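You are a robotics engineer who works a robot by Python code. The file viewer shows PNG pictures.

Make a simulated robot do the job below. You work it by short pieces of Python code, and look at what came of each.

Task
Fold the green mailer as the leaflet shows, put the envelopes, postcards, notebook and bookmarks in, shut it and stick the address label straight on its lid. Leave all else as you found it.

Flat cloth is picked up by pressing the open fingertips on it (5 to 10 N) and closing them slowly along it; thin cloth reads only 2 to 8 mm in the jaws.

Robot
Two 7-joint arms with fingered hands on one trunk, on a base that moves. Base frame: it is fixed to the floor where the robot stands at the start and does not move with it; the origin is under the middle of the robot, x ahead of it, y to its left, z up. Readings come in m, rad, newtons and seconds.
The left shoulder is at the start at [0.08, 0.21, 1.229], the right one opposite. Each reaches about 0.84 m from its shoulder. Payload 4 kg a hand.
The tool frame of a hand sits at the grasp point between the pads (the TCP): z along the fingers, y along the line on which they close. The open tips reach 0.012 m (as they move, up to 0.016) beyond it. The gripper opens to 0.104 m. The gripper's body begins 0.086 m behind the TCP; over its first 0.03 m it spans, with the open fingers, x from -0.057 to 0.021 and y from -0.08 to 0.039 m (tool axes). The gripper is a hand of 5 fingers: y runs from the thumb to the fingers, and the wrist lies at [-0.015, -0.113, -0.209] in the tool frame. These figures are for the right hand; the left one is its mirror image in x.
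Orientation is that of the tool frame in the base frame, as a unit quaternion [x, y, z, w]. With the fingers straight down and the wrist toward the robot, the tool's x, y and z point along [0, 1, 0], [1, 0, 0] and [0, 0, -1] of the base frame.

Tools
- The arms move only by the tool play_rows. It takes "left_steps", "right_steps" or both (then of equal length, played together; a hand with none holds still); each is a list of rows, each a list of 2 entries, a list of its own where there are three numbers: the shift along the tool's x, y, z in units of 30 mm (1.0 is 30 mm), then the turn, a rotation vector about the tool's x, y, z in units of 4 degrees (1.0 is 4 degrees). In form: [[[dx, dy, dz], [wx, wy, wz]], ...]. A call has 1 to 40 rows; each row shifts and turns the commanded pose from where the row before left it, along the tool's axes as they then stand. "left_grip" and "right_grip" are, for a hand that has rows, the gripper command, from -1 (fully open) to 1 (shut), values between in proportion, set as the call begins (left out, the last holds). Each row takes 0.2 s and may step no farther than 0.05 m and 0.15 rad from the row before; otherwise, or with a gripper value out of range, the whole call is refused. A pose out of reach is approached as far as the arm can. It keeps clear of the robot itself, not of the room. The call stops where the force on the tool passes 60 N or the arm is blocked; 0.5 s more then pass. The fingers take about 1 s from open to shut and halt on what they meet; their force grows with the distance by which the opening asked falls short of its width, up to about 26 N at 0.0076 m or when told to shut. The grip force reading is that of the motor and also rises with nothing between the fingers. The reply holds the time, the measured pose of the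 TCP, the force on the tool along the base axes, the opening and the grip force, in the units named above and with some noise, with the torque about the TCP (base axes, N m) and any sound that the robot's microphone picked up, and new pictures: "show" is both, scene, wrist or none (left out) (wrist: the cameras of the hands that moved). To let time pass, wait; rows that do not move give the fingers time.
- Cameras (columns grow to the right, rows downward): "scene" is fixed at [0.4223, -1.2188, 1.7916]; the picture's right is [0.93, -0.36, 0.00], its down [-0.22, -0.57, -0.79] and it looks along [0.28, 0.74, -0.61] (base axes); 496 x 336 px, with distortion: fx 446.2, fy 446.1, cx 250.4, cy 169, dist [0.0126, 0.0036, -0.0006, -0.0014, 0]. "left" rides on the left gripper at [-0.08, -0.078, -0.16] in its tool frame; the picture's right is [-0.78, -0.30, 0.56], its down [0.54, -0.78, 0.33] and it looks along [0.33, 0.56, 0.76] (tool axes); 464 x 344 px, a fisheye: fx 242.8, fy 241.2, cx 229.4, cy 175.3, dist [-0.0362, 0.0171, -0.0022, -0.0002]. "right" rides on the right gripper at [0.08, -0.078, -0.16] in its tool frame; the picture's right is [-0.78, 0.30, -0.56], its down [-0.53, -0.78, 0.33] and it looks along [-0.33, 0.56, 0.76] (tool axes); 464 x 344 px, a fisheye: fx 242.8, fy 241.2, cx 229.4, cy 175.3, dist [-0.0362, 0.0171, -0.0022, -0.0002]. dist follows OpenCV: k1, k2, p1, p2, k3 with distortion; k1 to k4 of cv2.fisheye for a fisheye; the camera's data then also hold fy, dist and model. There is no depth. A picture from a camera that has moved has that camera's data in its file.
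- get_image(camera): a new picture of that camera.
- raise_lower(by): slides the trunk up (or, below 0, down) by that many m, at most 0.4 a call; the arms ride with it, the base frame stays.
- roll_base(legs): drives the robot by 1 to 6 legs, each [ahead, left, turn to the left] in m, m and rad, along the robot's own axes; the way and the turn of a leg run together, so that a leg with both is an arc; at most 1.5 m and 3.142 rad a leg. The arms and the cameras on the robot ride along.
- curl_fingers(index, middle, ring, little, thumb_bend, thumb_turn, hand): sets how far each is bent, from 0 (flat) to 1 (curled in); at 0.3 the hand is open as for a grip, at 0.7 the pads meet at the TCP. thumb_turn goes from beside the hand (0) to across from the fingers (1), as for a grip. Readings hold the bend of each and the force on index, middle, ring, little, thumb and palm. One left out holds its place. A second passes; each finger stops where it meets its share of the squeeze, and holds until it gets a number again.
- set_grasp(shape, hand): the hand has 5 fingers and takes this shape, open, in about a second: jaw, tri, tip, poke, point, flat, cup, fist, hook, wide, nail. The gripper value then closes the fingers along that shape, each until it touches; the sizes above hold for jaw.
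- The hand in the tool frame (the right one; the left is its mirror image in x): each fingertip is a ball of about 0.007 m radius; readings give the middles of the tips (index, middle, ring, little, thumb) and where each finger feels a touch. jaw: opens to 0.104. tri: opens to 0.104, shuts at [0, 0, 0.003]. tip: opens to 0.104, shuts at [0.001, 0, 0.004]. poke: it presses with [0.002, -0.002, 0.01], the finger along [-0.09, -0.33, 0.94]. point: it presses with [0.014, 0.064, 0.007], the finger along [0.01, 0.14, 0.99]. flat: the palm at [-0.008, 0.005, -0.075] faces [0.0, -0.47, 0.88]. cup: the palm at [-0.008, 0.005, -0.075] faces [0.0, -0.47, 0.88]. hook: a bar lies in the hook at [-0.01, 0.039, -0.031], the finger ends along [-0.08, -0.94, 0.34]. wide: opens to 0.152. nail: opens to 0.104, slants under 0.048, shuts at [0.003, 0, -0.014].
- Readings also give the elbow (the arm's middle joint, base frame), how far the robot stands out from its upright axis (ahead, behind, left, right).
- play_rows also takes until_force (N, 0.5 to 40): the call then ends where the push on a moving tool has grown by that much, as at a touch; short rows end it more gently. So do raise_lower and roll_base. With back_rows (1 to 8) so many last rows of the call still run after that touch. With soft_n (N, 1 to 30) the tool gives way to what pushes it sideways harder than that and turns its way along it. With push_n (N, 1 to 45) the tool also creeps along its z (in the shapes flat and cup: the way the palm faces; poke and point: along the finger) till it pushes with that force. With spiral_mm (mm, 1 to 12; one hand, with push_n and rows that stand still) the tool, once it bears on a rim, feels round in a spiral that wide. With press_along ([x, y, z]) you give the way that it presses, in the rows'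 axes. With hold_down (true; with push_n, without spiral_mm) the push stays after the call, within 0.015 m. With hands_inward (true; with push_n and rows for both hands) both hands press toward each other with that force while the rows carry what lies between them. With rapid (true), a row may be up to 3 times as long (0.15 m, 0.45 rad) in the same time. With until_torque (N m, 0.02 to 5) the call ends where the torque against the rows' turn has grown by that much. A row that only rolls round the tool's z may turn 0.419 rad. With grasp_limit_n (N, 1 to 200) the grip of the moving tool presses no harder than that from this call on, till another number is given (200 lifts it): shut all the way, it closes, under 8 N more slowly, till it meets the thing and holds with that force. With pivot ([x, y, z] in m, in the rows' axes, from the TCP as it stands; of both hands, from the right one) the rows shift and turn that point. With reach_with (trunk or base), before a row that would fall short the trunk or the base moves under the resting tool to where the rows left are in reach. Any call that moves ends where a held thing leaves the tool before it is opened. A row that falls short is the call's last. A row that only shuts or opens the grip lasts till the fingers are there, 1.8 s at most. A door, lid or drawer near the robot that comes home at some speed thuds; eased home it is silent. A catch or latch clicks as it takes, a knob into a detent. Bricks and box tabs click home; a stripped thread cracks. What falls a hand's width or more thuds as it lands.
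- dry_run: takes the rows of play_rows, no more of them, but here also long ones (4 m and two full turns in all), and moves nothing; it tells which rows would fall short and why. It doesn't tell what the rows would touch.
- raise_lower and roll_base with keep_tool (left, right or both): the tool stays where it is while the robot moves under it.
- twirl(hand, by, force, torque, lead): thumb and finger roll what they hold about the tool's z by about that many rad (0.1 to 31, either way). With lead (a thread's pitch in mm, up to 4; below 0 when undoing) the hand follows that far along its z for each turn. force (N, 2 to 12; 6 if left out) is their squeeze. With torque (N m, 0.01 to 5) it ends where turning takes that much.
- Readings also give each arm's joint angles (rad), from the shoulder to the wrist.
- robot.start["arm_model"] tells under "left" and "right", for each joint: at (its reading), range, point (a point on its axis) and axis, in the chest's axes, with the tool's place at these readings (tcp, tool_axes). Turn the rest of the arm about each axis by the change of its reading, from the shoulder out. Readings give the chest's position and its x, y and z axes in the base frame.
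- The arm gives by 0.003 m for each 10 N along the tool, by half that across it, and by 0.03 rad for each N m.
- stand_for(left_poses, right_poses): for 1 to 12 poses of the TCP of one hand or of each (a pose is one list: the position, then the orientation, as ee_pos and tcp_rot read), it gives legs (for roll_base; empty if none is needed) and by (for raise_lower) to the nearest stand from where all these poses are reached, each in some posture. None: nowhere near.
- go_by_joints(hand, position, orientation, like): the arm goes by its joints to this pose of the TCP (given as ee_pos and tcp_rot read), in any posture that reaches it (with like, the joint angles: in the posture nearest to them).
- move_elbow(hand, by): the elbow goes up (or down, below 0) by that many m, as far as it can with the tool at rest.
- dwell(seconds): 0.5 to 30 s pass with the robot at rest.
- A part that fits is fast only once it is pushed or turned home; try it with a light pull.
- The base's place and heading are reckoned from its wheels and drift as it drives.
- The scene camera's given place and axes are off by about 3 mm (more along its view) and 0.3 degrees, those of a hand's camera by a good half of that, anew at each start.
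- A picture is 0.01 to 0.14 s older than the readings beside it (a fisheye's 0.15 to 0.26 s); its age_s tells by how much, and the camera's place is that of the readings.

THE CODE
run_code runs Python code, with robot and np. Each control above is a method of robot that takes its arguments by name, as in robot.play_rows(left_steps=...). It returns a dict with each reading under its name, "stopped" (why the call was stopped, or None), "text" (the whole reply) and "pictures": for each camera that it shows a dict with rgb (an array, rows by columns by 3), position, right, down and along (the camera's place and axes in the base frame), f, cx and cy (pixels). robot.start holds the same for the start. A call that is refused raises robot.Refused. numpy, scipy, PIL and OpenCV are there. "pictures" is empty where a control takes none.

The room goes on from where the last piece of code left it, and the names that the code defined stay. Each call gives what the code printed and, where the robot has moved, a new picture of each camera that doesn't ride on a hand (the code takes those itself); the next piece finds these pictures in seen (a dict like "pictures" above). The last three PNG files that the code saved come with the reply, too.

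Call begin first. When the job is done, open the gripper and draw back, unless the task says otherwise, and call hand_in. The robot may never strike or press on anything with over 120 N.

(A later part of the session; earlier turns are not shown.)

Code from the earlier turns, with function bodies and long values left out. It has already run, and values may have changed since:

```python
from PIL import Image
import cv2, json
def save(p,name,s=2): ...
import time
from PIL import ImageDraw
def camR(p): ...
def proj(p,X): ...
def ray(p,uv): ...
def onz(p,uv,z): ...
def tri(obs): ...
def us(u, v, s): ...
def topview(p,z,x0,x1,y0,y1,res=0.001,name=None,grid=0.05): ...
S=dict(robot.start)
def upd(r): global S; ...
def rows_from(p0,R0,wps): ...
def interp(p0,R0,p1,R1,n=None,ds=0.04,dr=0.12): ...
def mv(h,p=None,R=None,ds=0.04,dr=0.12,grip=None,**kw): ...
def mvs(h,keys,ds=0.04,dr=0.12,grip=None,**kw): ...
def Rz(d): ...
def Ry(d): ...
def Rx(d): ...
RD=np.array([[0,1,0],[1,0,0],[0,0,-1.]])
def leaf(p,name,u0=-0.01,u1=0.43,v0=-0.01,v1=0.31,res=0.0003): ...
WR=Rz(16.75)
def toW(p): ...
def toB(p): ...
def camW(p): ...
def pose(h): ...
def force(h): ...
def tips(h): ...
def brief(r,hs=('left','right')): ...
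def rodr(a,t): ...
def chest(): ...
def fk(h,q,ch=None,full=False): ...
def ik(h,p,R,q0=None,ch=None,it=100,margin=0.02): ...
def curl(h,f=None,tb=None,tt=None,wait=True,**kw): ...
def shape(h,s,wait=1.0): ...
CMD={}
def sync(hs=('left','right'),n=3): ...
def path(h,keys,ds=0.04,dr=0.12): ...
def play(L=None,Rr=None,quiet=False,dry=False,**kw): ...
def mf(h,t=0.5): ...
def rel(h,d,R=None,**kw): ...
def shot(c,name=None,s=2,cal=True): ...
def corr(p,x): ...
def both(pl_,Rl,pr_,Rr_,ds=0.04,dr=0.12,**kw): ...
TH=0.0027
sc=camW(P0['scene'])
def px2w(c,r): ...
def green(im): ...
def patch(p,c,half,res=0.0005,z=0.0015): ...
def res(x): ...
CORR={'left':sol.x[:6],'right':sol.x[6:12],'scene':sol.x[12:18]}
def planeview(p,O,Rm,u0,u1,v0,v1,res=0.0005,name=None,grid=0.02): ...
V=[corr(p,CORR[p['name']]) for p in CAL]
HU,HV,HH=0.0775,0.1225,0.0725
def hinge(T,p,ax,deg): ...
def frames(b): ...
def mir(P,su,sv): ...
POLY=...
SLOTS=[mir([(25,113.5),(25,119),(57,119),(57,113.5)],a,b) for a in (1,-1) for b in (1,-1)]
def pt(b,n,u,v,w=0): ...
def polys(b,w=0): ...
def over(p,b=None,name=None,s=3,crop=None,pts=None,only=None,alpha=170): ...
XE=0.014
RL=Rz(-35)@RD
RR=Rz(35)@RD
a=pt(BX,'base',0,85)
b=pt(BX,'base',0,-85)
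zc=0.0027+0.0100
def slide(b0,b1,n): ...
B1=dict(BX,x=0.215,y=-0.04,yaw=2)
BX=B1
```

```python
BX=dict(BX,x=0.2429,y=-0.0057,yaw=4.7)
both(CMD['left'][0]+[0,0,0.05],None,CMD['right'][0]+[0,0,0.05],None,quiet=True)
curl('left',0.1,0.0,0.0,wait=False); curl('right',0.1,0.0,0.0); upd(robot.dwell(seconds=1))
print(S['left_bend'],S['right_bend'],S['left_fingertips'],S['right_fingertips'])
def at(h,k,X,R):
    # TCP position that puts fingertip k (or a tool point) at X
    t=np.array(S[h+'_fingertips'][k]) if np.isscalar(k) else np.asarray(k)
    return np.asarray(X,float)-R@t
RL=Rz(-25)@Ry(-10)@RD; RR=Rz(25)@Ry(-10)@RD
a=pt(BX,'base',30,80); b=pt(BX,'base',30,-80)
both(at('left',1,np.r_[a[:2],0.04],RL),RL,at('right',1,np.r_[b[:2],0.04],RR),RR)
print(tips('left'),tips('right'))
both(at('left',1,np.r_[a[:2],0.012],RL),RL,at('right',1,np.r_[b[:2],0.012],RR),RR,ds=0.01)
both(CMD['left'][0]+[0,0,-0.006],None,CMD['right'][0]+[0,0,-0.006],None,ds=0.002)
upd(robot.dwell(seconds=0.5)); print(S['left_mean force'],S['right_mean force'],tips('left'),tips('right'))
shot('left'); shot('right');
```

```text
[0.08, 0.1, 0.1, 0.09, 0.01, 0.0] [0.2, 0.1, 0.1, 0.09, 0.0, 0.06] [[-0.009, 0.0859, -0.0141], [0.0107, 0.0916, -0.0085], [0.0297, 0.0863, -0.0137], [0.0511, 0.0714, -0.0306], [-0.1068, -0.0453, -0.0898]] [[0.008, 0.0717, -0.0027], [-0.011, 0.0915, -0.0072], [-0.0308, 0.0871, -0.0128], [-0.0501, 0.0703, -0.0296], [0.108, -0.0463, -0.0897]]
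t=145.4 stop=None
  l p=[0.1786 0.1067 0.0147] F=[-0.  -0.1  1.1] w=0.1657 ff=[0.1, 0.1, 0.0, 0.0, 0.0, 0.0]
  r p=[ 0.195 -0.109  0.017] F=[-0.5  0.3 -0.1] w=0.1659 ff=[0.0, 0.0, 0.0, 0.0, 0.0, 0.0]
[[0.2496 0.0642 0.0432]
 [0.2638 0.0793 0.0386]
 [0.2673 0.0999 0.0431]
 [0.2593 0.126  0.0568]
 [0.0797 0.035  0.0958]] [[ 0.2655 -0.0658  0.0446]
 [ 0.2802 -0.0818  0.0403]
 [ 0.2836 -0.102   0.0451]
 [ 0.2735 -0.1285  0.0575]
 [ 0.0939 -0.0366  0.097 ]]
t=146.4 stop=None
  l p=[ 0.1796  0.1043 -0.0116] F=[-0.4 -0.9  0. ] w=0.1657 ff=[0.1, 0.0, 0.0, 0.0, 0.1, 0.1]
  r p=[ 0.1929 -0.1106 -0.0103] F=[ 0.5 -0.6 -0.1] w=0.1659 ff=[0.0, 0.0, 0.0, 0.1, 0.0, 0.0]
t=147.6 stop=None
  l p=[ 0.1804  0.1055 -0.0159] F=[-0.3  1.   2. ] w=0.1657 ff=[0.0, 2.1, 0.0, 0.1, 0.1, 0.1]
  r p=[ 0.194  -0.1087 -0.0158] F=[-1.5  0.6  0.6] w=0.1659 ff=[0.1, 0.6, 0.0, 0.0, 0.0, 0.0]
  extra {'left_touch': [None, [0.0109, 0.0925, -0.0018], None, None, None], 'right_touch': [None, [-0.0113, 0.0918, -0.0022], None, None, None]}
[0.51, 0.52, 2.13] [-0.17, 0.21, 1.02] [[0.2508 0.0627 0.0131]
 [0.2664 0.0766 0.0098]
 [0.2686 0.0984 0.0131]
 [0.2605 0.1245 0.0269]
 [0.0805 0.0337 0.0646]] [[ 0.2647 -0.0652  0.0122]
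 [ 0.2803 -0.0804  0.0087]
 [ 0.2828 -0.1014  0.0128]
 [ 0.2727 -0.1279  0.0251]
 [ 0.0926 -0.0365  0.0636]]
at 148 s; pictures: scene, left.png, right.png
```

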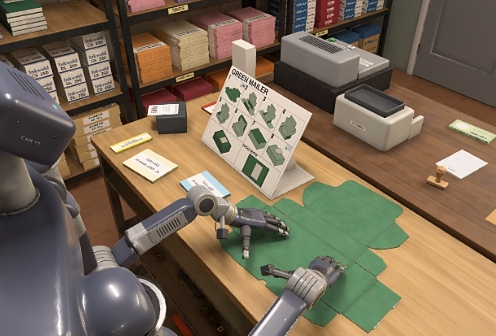

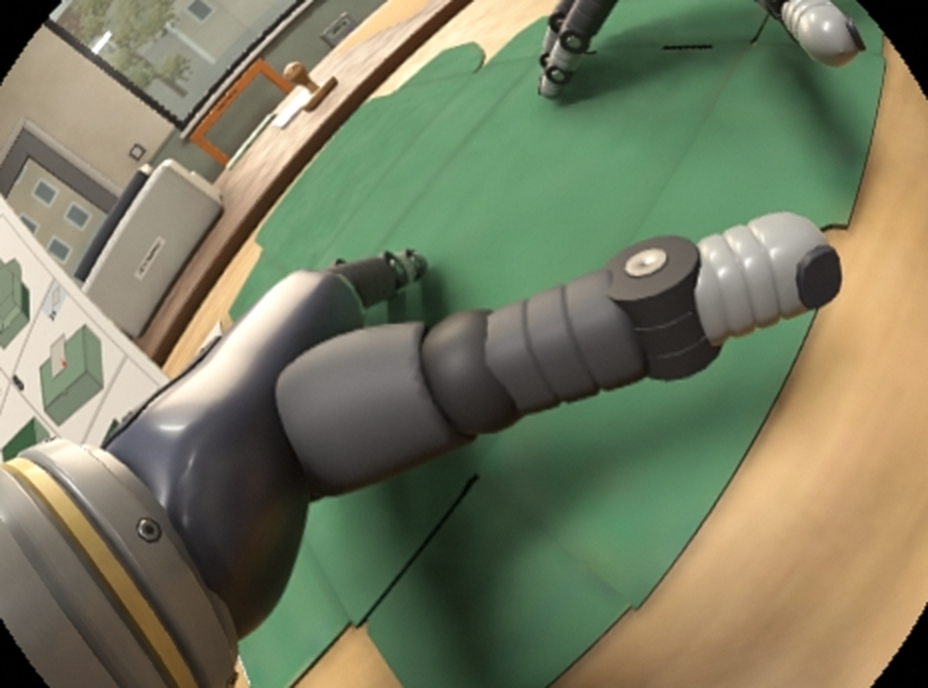

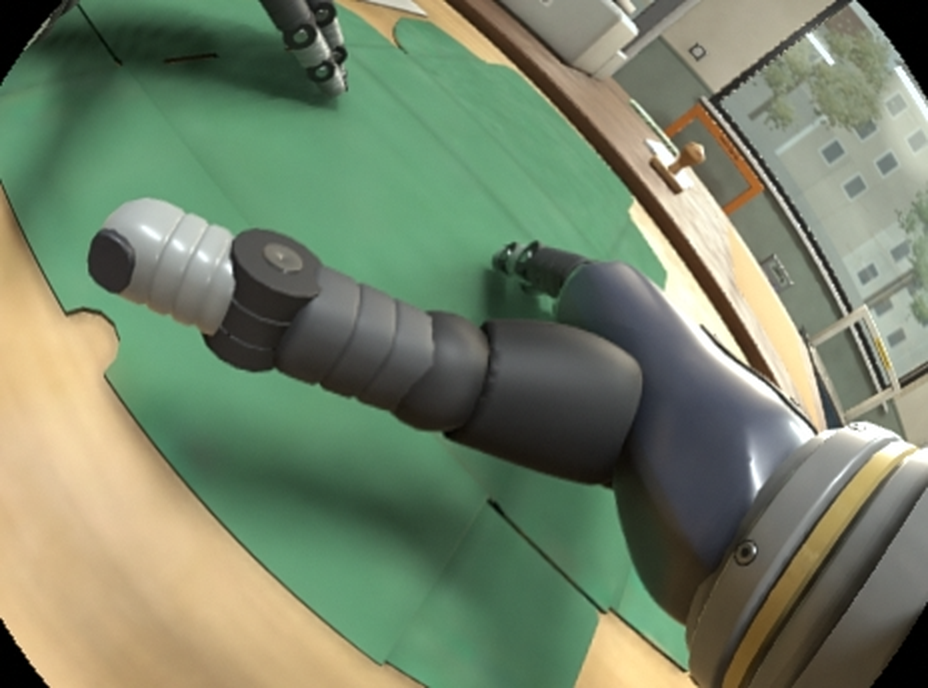

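```python
both(CMD['left'][0]+[0,0,-0.003],None,CMD['right'][0]+[0,0,-0.0035],None,ds=0.002)
B1=dict(BX,x=0.225,y=-0.025,yaw=3.5)
slide(BX,B1,6)
upd(robot.dwell(seconds=0.5)); print(WR.T@S['left_mean force'],WR.T@S['right_mean force'])
over(shot('scene',False),B1,'a.png',crop=(500,400,1400,1008))
```

```text
t=149.0 stop=None
  l p=[ 0.1801  0.1049 -0.016 ] F=[0.  0.7 2.6] w=0.1657 ff=[0.1, 3.5, 0.0, 0.0, 0.0, 0.0]
  r p=[ 0.1951 -0.1113 -0.0168] F=[-0.3 -0.9  5.3] w=0.1659 ff=[0.0, 4.7, 0.0, 0.1, 0.0, 0.0]
  extra {'left_touch': [None, [0.0112, 0.0919, -0.0019], None, None, None], 'right_touch': [None, [-0.0094, 0.091, -0.0017], None, None, None]}
t=150.7 stop=None
  l p=[ 0.1632  0.0877 -0.0196] F=[-0.2 -0.7  2.6] w=0.1657 ff=[0.1, 2.3, 0.1, 0.1, 0.0, 0.0]
  r p=[ 0.1748 -0.1278 -0.0173] F=[0.6 1.3 2.8] w=0.1658 ff=[0.0, 3.3, 0.0, 0.0, 0.1, 0.0]
  extra {'left_touch': [None, [0.012, 0.0946, -0.0054], None, None, None], 'right_touch': [None, [-0.0114, 0.0915, -0.0031], None, None, None]}
[ 0.6937 -0.7832  3.62  ] [0.1697 1.223  3.35  ]
at 151 s; pictures: scene, a.png
```

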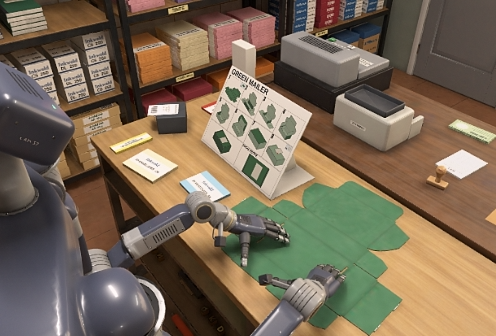

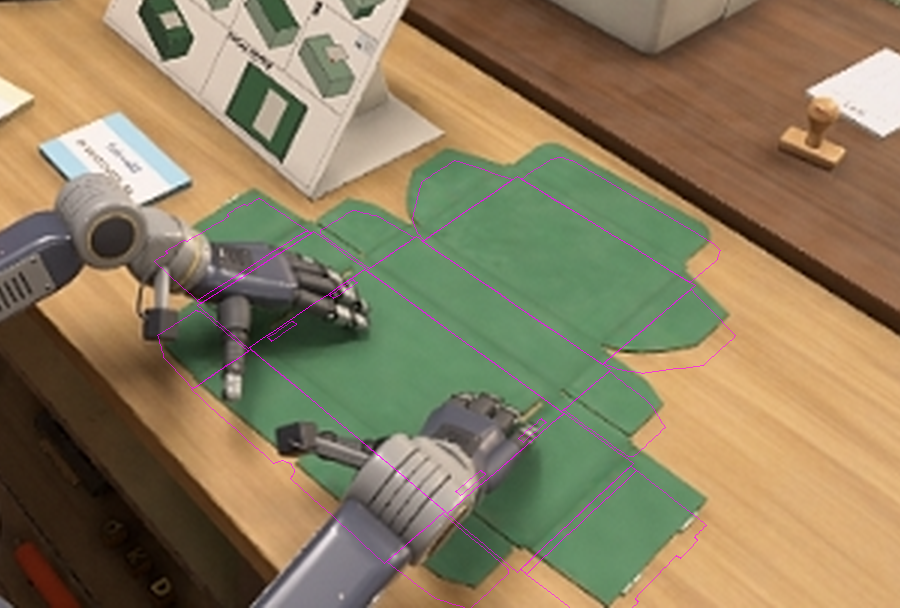

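```python
from scipy.optimize import minimize
def scoremap(p,s=2):
    im=cv2.resize(p['rgb'],None,fx=s,fy=s,interpolation=cv2.INTER_CUBIC).astype(np.float32)
    sm=im.sum(-1)+30; g=(im[...,1]-im[...,0])/sm; gb=(im[...,1]-im[...,2])/sm
    sc_=np.clip((g-0.025)/0.06,-1,1)
    gray=((np.abs(g)<0.035)&(gb<0.035))|((gb<-0.005)&(g<0.06))|(sm<75)
    gray=cv2.dilate(gray.astype(np.uint8),np.ones((3,3)))>0
    sc_[gray]=0
    return sc_
def dens(Q,k=4):
    Q2=np.roll(Q,-1,0); t=np.arange(k)[None,:,None]/k
    return (Q[:,None]*(1-t)+Q2[:,None]*t).reshape(-1,3)
def sil(p,b,s=2,skip=()):
    H,Wd=p['rgb'].shape[:2]; M=np.zeros((H*s,Wd*s),np.uint8)
    Pn=polys(b); names=[n for n in Pn if not n.startswith('slot') and n not in skip]
    D=[dens(Pn[n],5 if p['model']=='fisheye' else 1) for n in names]
    UV=(proj(p,np.vstack(D))+0.5)*s-0.5; k=0
    for d in D:
        uv=UV[k:k+len(d)]; k+=len(d); uv=uv[uv[:,0]>-5000]
        if len(uv)>2: cv2.fillPoly(M,[np.round(uv*16).astype(np.int32)],255,cv2.LINE_AA,4)
    return M
def fit(views,b,keys,verbose=True,step=None):
    SM=[scoremap(p) for p in views]
    sc0=np.array([0.004 if k in 'xy' else (1.0 if k=='yaw' else 6.0) for k in keys]) if step is None else np.array(step)
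    def mk(x): return dict(b,**{k:b[k]+x[i]*sc0[i] for i,k in enumerate(keys)})
    def f(x):
        bb=mk(x); return -sum(float(cv2.sumElems(cv2.multiply(sm,sil(p,bb),dtype=cv2.CV_32F))[0]) for p,sm in zip(views,SM))/255
    n=len(keys); x=np.zeros(n)
    for rep in range(2):
        r=minimize(f,x,method='Nelder-Mead',options=dict(initial_simplex=np.vstack([x,x+np.eye(n)*(1 if rep==0 else -0.5)]),xatol=0.03,fatol=1,maxfev=150*n)); x=r.x
    bb=mk(x)
    if verbose: print({k:round(float(bb[k]),4 if k in 'xy' else 1) for k in keys})
    return bb
t0=time.time()
vs=[shot(c,False) for c in ('scene','left','right')]
BX=fit(vs,BX,['x','y','yaw']); fit(vs[:1],BX,['x','y','yaw']); print(time.time()-t0)
both(CMD['left'][0]+[0,0,-0.005],None,CMD['right'][0]+[0,0,-0.005],None,ds=0.002)
B1=dict(BX,x=BX['x']-0.03,y=BX['y']-0.01,yaw=BX['yaw']-1)
slide(BX,B1,6)
upd(robot.dwell(seconds=0.5)); print(WR.T@S['left_mean force'],WR.T@S['right_mean force'])
vs=[shot(c,False) for c in ('scene','left','right')]
BX=fit(vs,BX,['x','y','yaw']); over(vs[0],BX,'a.png',crop=(500,400,1400,1008))
```

```text
{'x': 0.2375, 'y': -0.0119, 'yaw': 5.0}
{'x': 0.2386, 'y': -0.0104, 'yaw': 5.0}
23.165980100631714
t=152.3 stop=None
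  l p=[ 0.1639  0.0864 -0.0197] F=[-3.1  0.2  8.3] w=0.1657 ff=[0.0, 7.8, 0.1, 0.0, 0.1, 0.0]
  r p=[ 0.175  -0.1269 -0.0212] F=[-0.2  0.2  6.4] w=0.1654 ff=[0.4, 5.8, 0.1, 0.1, 0.0, 0.0]
  extra {'left_touch': [None, [0.0122, 0.0919, -0.0031], None, None, None], 'right_touch': [[0.0096, 0.0844, -0.0078], [-0.0104, 0.0945, -0.0046], None, None, None]}
t=154.0 stop=None
  l p=[ 0.1386  0.079  -0.0198] F=[3.5 1.7 9.1] w=0.1659 ff=[0.0, 8.0, 0.0, 0.0, 0.0, 0.0]
  r p=[ 0.1443 -0.1373 -0.0189] F=[0.8 0.6 7.8] w=0.1655 ff=[0.1, 8.9, 0.0, 0.1, 0.0, 0.0]
  extra {'left_touch': [None, [0.0118, 0.094, -0.0038], None, None, None], 'right_touch': [None, [-0.0103, 0.0913, -0.0034], None, None, None]}
[3.3161 3.315  7.66  ] [0.5221 1.1796 8.63  ]
{'x': 0.2309, 'y': -0.0135, 'yaw': 5.2}
at 154 s; pictures: scene, a.png
```

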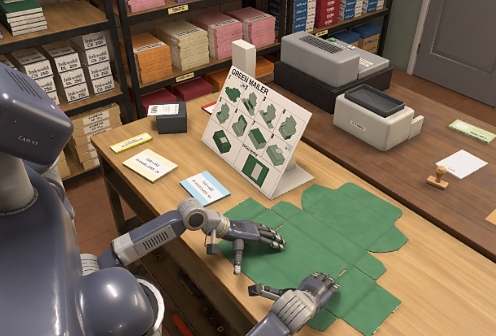

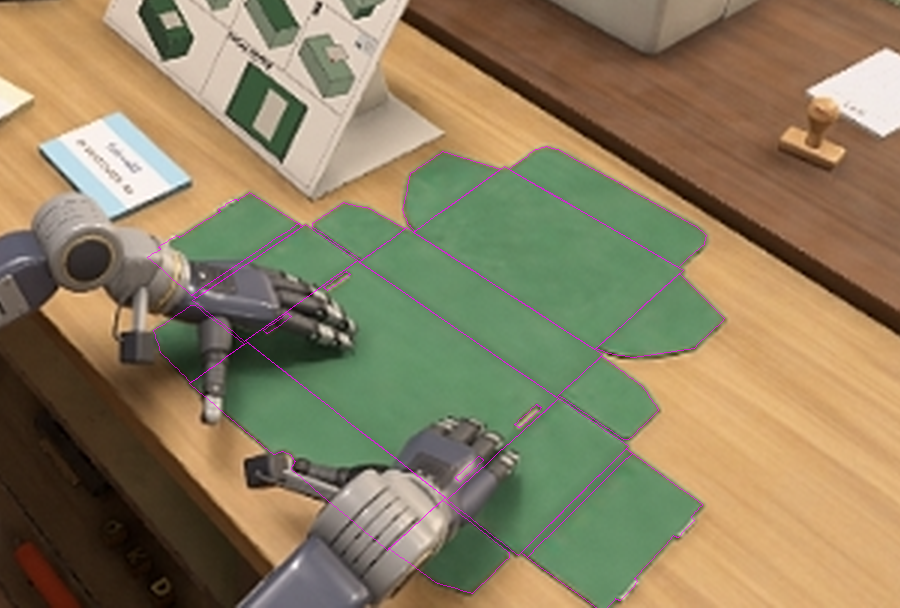

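```python
both(CMD['left'][0]+[0,0,0.08],None,CMD['right'][0]+[0,0,0.08],None,quiet=True)
shape('left','poke',0); shape('right','poke',3.0)
print(S['left_bend'],S['right_bend'])
sync()
RL=Rz(-40)@RD
a=pt(BX,'base',62,290); print(a)
both(np.r_[a[:2],0.06],RL,[0.15,-0.30,0.12],Rz(20)@RD)
mv('left',np.r_[a[:2],0.02],quiet=True)
mv('left',np.r_[a[:2],0.0],ds=0.002,until_force=1.5)
print(tips('left')[0])
rel('left',[0,-0.07,0.0003],ds=0.005)
vs=[shot(c,False) for c in ('scene','left','right')]
BX=fit(vs[:1],dict(BX,y=BX['y']-0.055),['x','y','yaw']); over(vs[0],BX,'a.png',crop=(500,400,1400,1008)); over(vs[1],BX,'b.png',2)
```

```text
[0.71, 0.93, 0.95, 0.96, 1.0, 1.0] [0.71, 0.92, 0.95, 0.96, 1.0, 1.0]
[0.2665 0.2809 0.0014]
t=164.3 stop=None
  l p=[0.2653 0.2814 0.0617] F=[-0.6 -0.3  0. ] w=0.0001 ff=[0.0, 0.0, 0.0, 0.1, 0.0, 0.0]
  r p=[ 0.1522 -0.2974  0.1194] F=[-0.2  0.4 -0.3] w=0.0002 ff=[0.0, 0.1, 0.0, 0.0, 0.0, 0.1]
t=167.0 stop=stopped in row 8 (left hand): the force on the tool changed by as much as was asked; the commanded pose now lies on the row's line, as far along as the tool got
  l p=[0.2666 0.2805 0.0109] F=[0.3 0.5 0. ] w=0.0001 ff=[0.6, 0.0, 0.1, 0.1, 0.0, 0.0]
  extra {'left_touch': [[-0.0058, 0.0025, 0.0117], None, None, None, None], 'stopped in row 8 (left hand)': "the force on the tool changed by as much as was asked; the commanded pose now lies on the row's line, as far along as the tool got"}
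[0.2652 0.2786 0.0085]
t=171.0 stop=None
  l p=[0.2655 0.2098 0.0096] F=[ 0.6 -0.6  0.2] w=0.0001 ff=[0.7, 0.0, 0.1, 0.0, 0.0, 0.1]
  extra {'left_touch': [[-0.0048, 0.0047, 0.0107], None, None, None, None]}
{'x': 0.2381, 'y': -0.0761, 'yaw': 6.1}
at 171 s; pictures: scene, a.png, b.png
```

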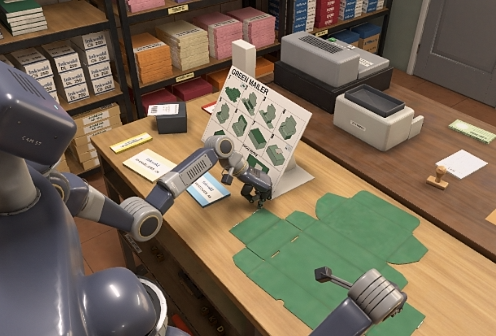

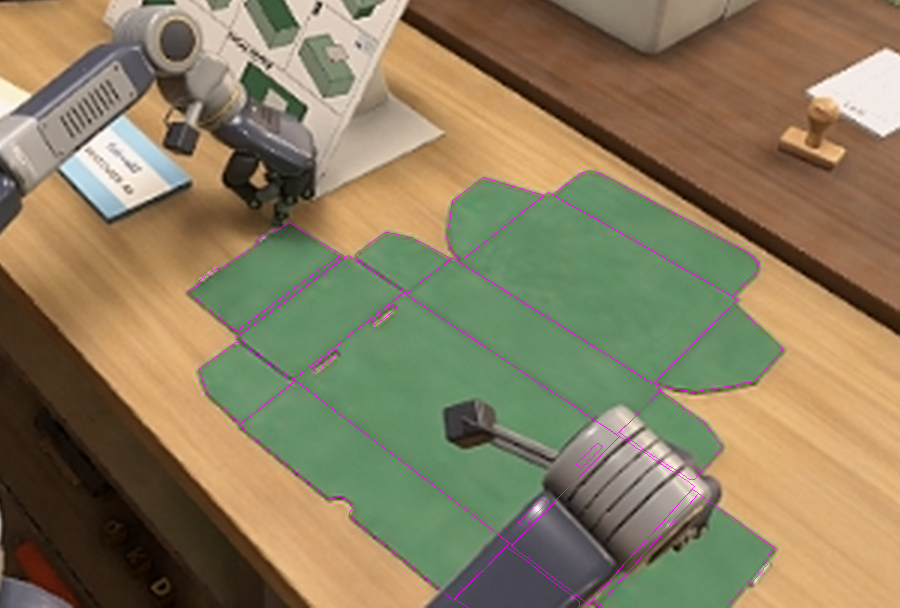

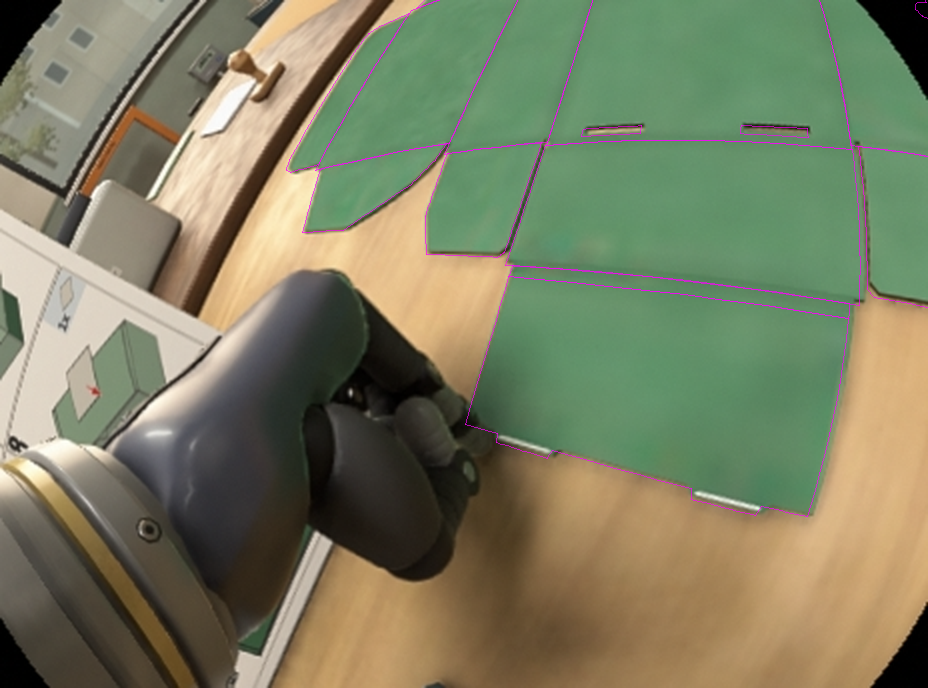

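```python
rel('left',[0,0.005,0.03],quiet=True)
a=pt(BX,'base',90,217); b=pt(BX,'base',90,-217)
both(np.r_[a[:2],0.04],Rz(-35)@RD,np.r_[b[:2],0.04],Rz(20)@RD)
both(np.r_[a[:2],0.018],None,np.r_[b[:2],0.018],None,quiet=True)
mv('left',np.r_[a[:2],0.0],ds=0.002,until_force=1.5); mv('right',np.r_[b[:2],0.0],ds=0.002,until_force=1.5)
xt=XE+HU+0.006+0.074+0.006
both([xt+0.06,CMD['left'][0][1]+0.005,CMD['left'][0][2]],None,[xt+0.06,CMD['right'][0][1]-0.005,CMD['right'][0][2]],None,ds=0.005)
vs=[shot(c,False) for c in ('scene','left','right')]
BX=fit(vs[:1],dict(BX,x=XE+HU+0.066,yaw=0),['x','y','yaw']); over(vs[0],BX,'a.png',crop=(500,400,1400,1008)); over(vs[1],BX,'b.png',2)
```

```text
t=174.2 stop=None
  l p=[0.303  0.1485 0.0386] F=[ 0.6 -0.1 -0.9] w=0.0001 ff=[0.0, 0.0, 0.0, 0.2, 0.1, 0.0]
  r p=[ 0.3503 -0.2803  0.0412] F=[ 0.4 -1.5 -0.7] w=0.0002 ff=[0.0, 0.0, 0.0, 0.1, 0.0, 0.0]
t=176.4 stop=stopped in row 5 (left hand): the force on the tool changed by as much as was asked; the commanded pose now lies on the row's line, as far along as the tool got
  l p=[0.3048 0.1478 0.0105] F=[-0.1  0.   0.8] w=0.0001 ff=[0.1, 0.0, 0.1, 0.1, 0.0, 0.0]
  extra {'stopped in row 5 (left hand)': "the force on the tool changed by as much as was asked; the commanded pose now lies on the row's line, as far along as the tool got"}
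t=178.6 stop=stopped in row 6 (right hand): the force on the tool changed by as much as was asked; the commanded pose now lies on the row's line, as far along as the tool got
  r p=[ 0.3526 -0.2812  0.0099] F=[-1.2 -0.2  0.5] w=0.0002 ff=[0.0, 0.0, 0.0, 0.0, 0.0, 0.0]
  extra {'stopped in row 6 (right hand)': "the force on the tool changed by as much as was asked; the commanded pose now lies on the row's line, as far along as the tool got"}
t=184.4 stop=None
  l p=[0.2364 0.1543 0.0114] F=[-0.1 -0.4  1.7] w=0.0001 ff=[1.9, 0.0, 0.1, 0.0, 0.0, 0.0]
  r p=[ 0.234 -0.285  0.012] F=[1.  0.5 1.9] w=0.0002 ff=[3.4, 0.0, 0.0, 0.0, 0.0, 0.0]
  extra {'left_touch': [[-0.0022, 0.0008, 0.0089], None, None, None, None], 'right_touch': [[0.0032, 0.0035, 0.0103], None, None, None, None]}
{'x': 0.165, 'y': -0.0698, 'yaw': 0.1}
at 184 s; pictures: scene, a.png, b.png
```

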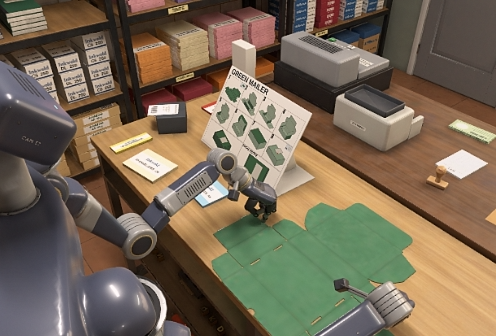

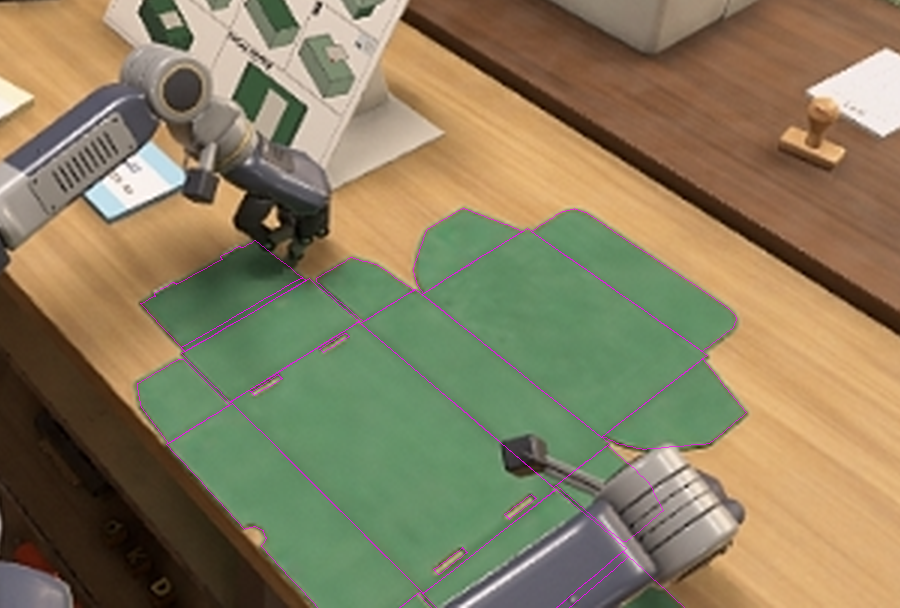

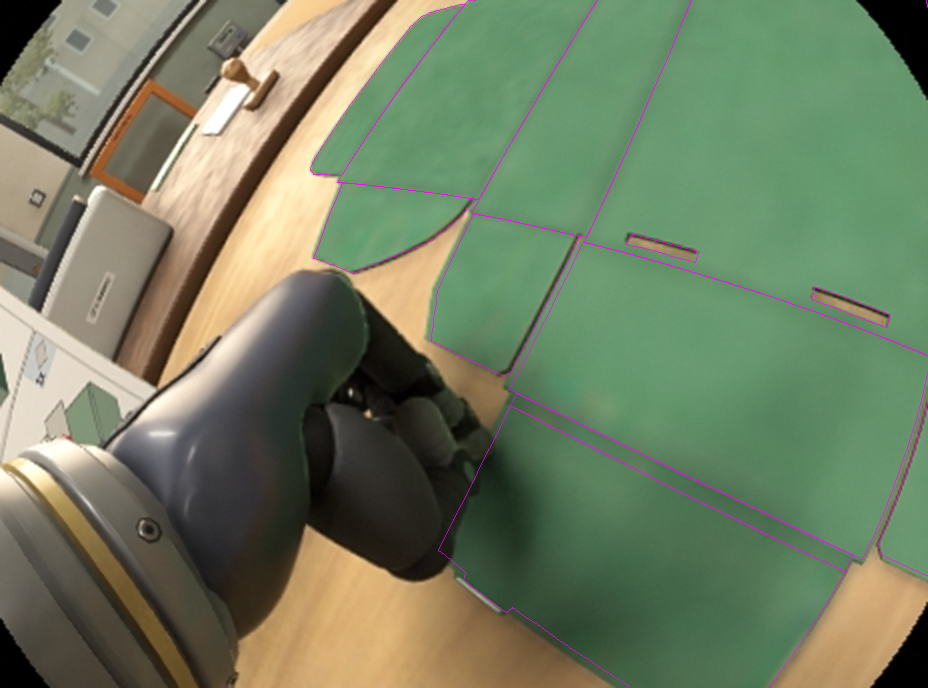

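```python
def reseat():
    both(CMD['left'][0]+[0,0,0.008],None,CMD['right'][0]+[0,0,0.008],None,quiet=True)
    a=pt(BX,'base',86,222); b=pt(BX,'base',86,-222)
    both(np.r_[a[:2],0.018],None,np.r_[b[:2],0.018],None,quiet=True)
    both(np.r_[a[:2],0.009],None,np.r_[b[:2],0.009],None,ds=0.003,quiet=True)
reseat()
both(CMD['left'][0]+[-0.10,0,0],None,CMD['right'][0]+[-0.10,0,0],None,ds=0.005)
both(CMD['left'][0]+[0.002,0,0.1],None,CMD['right'][0]+[0.002,0,0.1],None,quiet=True)
upd(robot.dwell(seconds=0.5))
vs=[shot(c,False) for c in ('scene','left','right')]
BX=fit(vs[1:],dict(BX,x=0.075,yaw=0),['x','y','yaw']); over(vs[2],BX,'a.png',2); over(vs[1],BX,'b.png',2)
```

```text
t=192.3 stop=None
  l p=[0.1497 0.1528 0.0097] F=[1.5 1.4 3.1] w=0.0001 ff=[3.5, 0.1, 0.1, 0.1, 0.1, 0.0]
  r p=[ 0.1488 -0.292   0.0104] F=[-0.6  0.4  0.9] w=0.0002 ff=[1.2, 0.1, 0.0, 0.1, 0.0, 0.0]
  extra {'left_touch': [[-0.0049, 0.0054, 0.0104], None, None, None, None], 'right_touch': [[0.0027, -0.0038, 0.0081], None, None, None, None]}
{'x': 0.0726, 'y': -0.0703, 'yaw': 0.1}
at 195 s; pictures: scene, a.png, b.png
```

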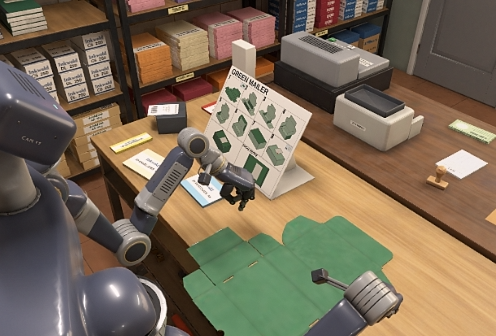

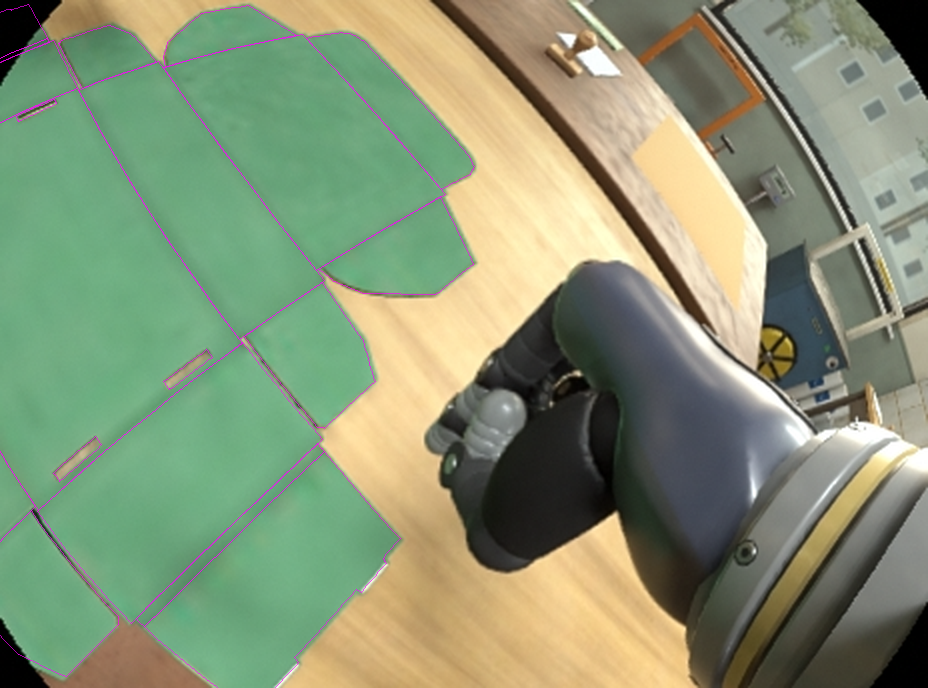

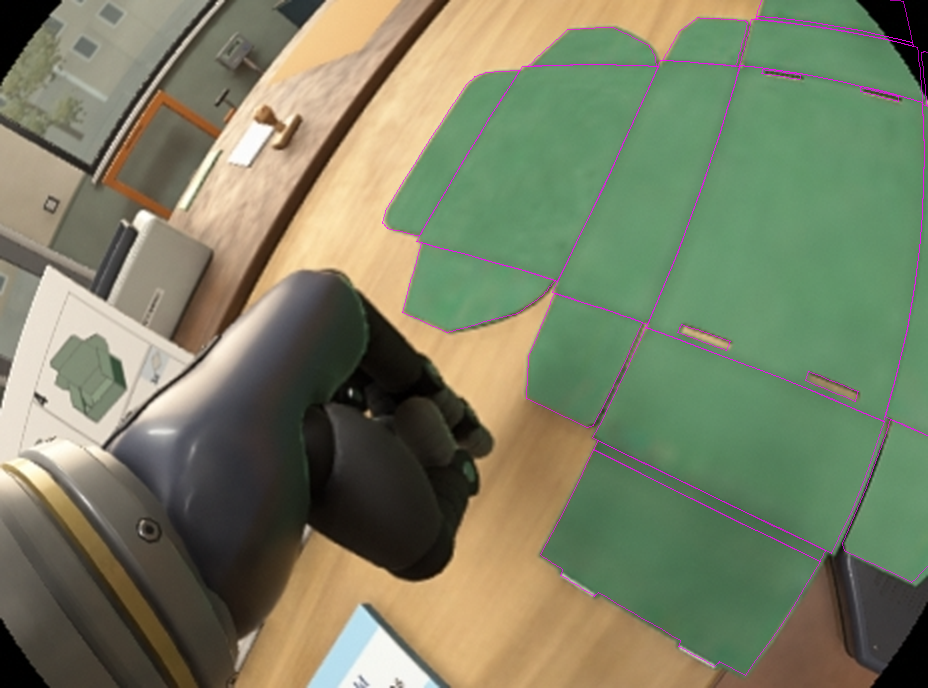

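```python
def drive(ahead,left,turn=0,**kw):
    r=upd(robot.roll_base(legs=[[ahead,left,turn]],**kw)); sync(); brief(r); print(chest()[0],np.degrees(np.arctan2(chest()[1][1,0],chest()[1][0,0])))
both([0.15,0.12,0.16],Rz(-20)@RD,[0.15,-0.22,0.16],Rz(20)@RD,quiet=True)
drive(-0.10,-0.07,np.radians(1.3))
curl('right',0.0,0.3,0.0)
print(S['right_bend'],S['right_fingertips'])
vs=[shot(c,False) for c in ('scene','left','right')]
BX=fit(vs[1:],BX,['x','y','yaw']); fit(vs[:1],BX,['x','y','yaw']); over(vs[2],BX,'a.png',2); over(vs[1],BX,'b.png',2)
RR=Rz(20)@Ry(-15)@RD
X=pt(BX,'F',-137,-50,-20)
print(X,at('right',1,X,RR))
mvs('right',[(at('right',1,X+[-0.05,0,0.15],RR),RR),(at('right',1,X+[-0.05,0,0],RR),RR),(at('right',1,X,RR),RR)],dry=True)
```

```text
t=197.7 stop=None
  l p=[0.0474 0.0639 0.1591] F=[0.3 0.9 0.7] w=0.0001 ff=[0.0, 0.0, 0.0, 0.0, 0.1, 0.0]
  r p=[ 0.0527 -0.2741  0.1589] F=[-0.3  0.1  0.7] w=0.0002 ff=[0.0, 0.0, 0.1, 0.0, 0.0, 0.1]
[-0.485  -0.0506  0.3702] -0.36466300977053717
[0.2, 0.1, 0.11, 0.16, 0.34, 0.03] [[0.0089, 0.072, -0.0036], [-0.01, 0.0932, -0.0117], [-0.0308, 0.0848, -0.0149], [-0.0511, 0.067, -0.0295], [0.1077, -0.0273, -0.0807]]
{'x': 0.0721, 'y': -0.0719, 'yaw': -0.3}
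{'x': 0.0724, 'y': -0.07, 'yaw': -0.1}
[-0.0652 -0.1212 -0.0186] [-0.1503 -0.1416 -0.0541]
right hand would fall short: row 7, 8 (row 7: the arm would meet the robot's body; short by 0.025 m and 0.017 rad; another posture of the arm reaches the last pose; with reach_with the robot looks for a place from which the rows are in reach)
right fingertips at the last pose, as now bent (base frame): [[0.572, -0.691, 0.828], [0.598, -0.695, 0.841], [0.603, -0.717, 0.843], [0.598, -0.746, 0.852], [0.419, -0.681, 0.877]]
at 203 s; pictures: scene, a.png, b.png
```

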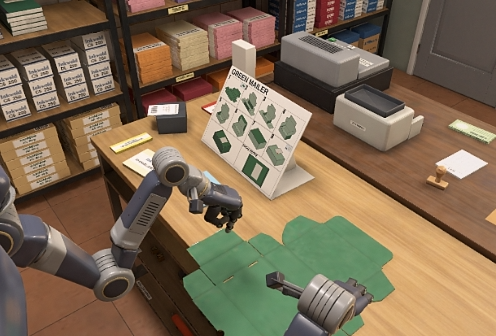

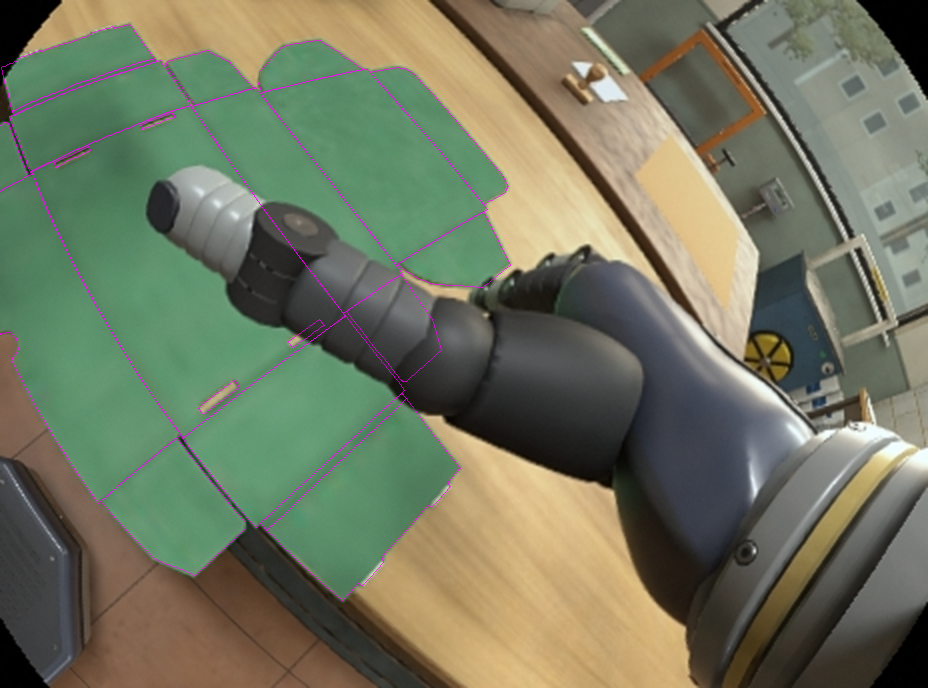

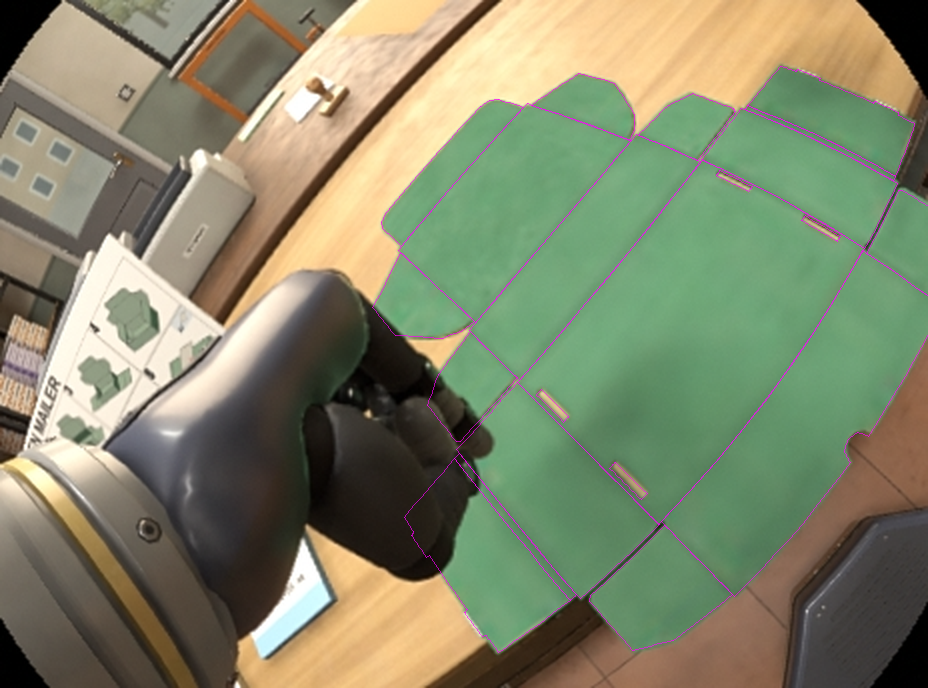

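```python
r=shape('right','flat',1.5); print(S['right_bend'],S['right_fingertips'])
for yw in (35,50):
    RR=Rz(yw)@Ry(-20)@RD
    mvs('right',[(at('right',1,X+[-0.04,0,0.15],RR),RR),(at('right',1,X+[-0.04,0,0],RR),RR),(at('right',1,X,RR),RR)],dry=True)
```

```text
[0.01, 0.0, 0.0, 0.01, 0.32, 0.0] [[0.0106, 0.0942, -0.0207], [-0.01, 0.1059, -0.0188], [-0.0322, 0.0982, -0.0244], [-0.0551, 0.0748, -0.0355], [0.0405, 0.0569, -0.0468]]
every row is in reach
right fingertips at the last pose, as now bent (base frame): [[0.573, -0.692, 0.84], [0.597, -0.695, 0.842], [0.609, -0.716, 0.844], [0.611, -0.751, 0.848], [0.523, -0.707, 0.852]]
every row is in reach
right fingertips at the last pose, as now bent (base frame): [[0.573, -0.698, 0.84], [0.597, -0.695, 0.842], [0.614, -0.713, 0.844], [0.625, -0.745, 0.848], [0.529, -0.726, 0.852]]
at 206 s; pictures: scene
```

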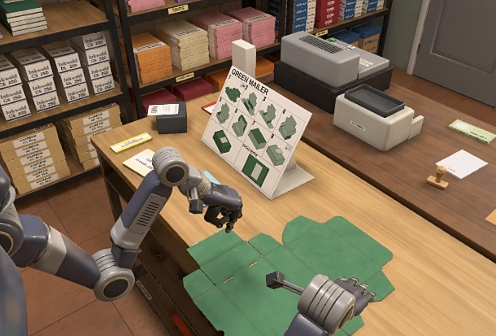

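```python
def hold(h,X,R,zs=TH,push=0.003):
    # poke finger: come from above and press
    mvs(h,[(np.r_[X[:2],max(CMD[h][0][2],0.05)],R),(np.r_[X[:2],zs+0.02],R)],quiet=True)
    mv(h,np.r_[X[:2],zs+0.0105-push],ds=0.003,quiet=True); f=mf(h); print('hold',h,pose(h)[0],f)
hold('left',pt(BX,'base',15,50),Rz(-55)@RD)
RR=Rz(35)@Ry(-25)@RD
X=pt(BX,'F',-134,-45,-20)
mvs('right',[(at('right',1,X+[-0.05,0,0.15],RR),RR),(at('right',1,X+[-0.05,0,0],RR),RR),(at('right',1,X,RR),RR)])
print(tips('right'))
vs=[shot(c,False) for c in ('scene','left','right')]
over(vs[2],BX,'a.png',2); over(vs[1],BX,'b.png',2)
```

```text
hold left [ 0.0876 -0.0227  0.0135] [ 0.7419 -0.4844  2.43  ]
t=214.8 stop=None
  r p=[-0.1409 -0.157  -0.0819] F=[ 0.3 -0.1 -0.5] w=0.0000 ff=[0.1, 0.0, 0.0, 0.0, 0.0, 0.0]
  extra {'left_touch': [[-0.0054, 0.0021, 0.0095], None, None, None, None]}
[[-0.0841 -0.1044 -0.0235]
 [-0.0629 -0.1148 -0.0203]
 [-0.0578 -0.1383 -0.0186]
 [-0.0658 -0.1719 -0.0184]
 [-0.1379 -0.1057 -0.0154]]
at 215 s; pictures: scene, a.png, b.png
```

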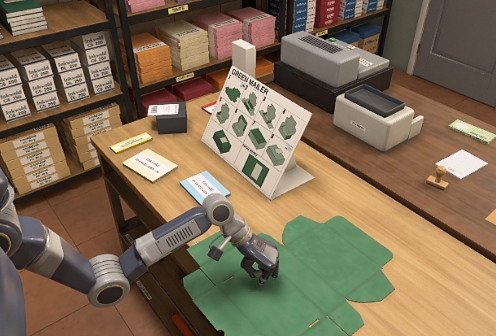

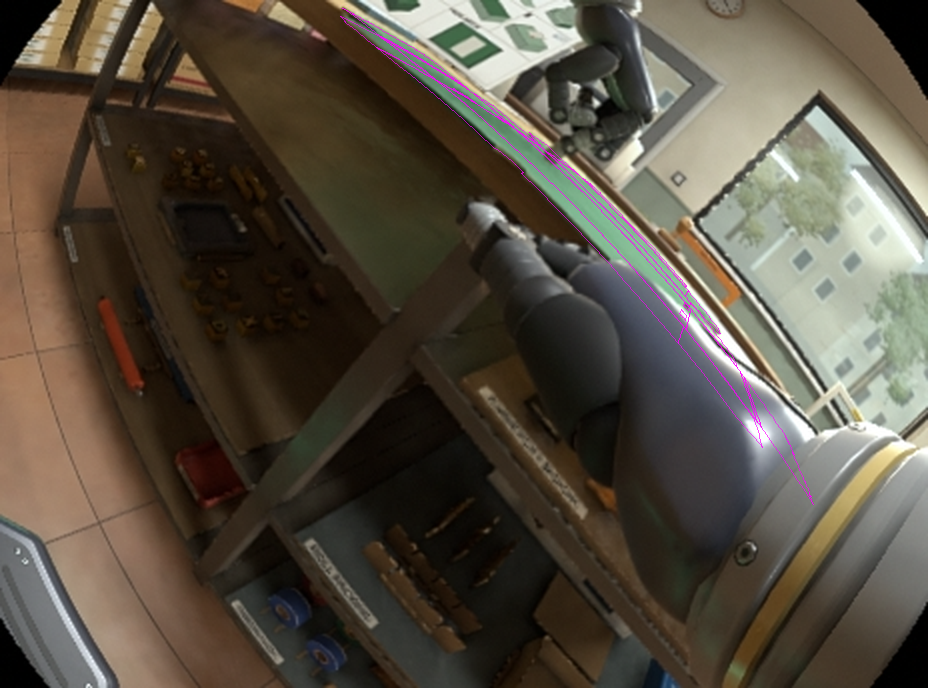

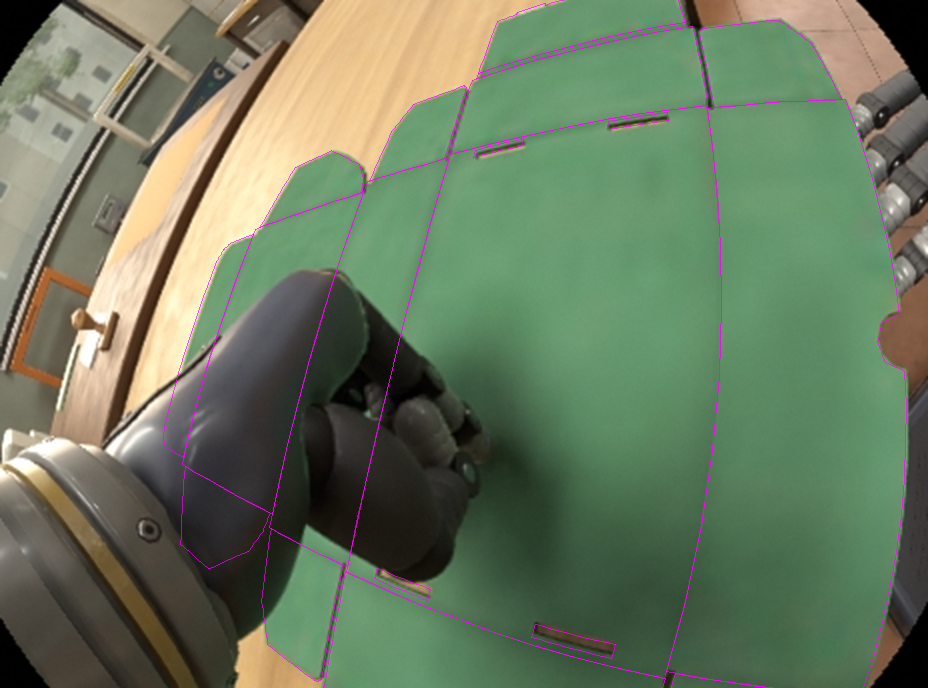

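```python
rel('left',[0,0,-0.003],quiet=True); print(mf('left'))
tp=np.array(S['right_fingertips'][2])
def arcF(angs,r=57,v=-66,w=-8.5,R=None):
    R=CMD['right'][1] if R is None else R
    return [(at('right',tp,pt(dict(BX,F=a),'F',-77.5-r,v,w),R),R) for a in angs]
play(Rr=arcF(np.arange(-10,46,5))); print(mf('right'),mf('left'))
p1=shot('left',False)
play(Rr=arcF(np.arange(40,-11,-5))); print(mf('right'),mf('left'))
p2=shot('left',False)
b1=fit([p1],dict(BX,F=45),['F']); b2=fit([p2],dict(BX,F=20),['F'])
over(p1,b1,'a.png',2); over(p2,b2,'b.png',2)
```

```text
[-1.1141  1.954   7.11  ]
t=218.7 stop=None
  r p=[-0.1361 -0.1566 -0.0292] F=[-1.6 -2.5 -3.4] w=0.0000 ff=[0.0, 0.0, 5.2, 0.0, 0.0, 0.1]
  extra {'left_touch': [[-0.0051, 0.0038, 0.0103], None, None, None, None], 'right_touch': [None, None, [-0.0378, 0.0991, -0.0283], None, None]}
[-2.9013 -2.2493 -4.67  ] [-0.0049  0.9205 13.84  ]
t=222.4 stop=None
  r p=[-0.1438 -0.1569 -0.0807] F=[ 0.7 -0.8  0.1] w=0.0000 ff=[0.0, 0.0, 0.0, 0.0, 0.1, 0.1]
  extra {'left_touch': [[-0.0064, -0.0054, 0.0086], None, None, None, None]}
[-0.2151  0.4303 -0.08  ] [ 0.446  -0.4266  3.12  ]
{'F': 30.0}
{'F': 37.3}
at 223 s; pictures: scene, a.png, b.png
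```

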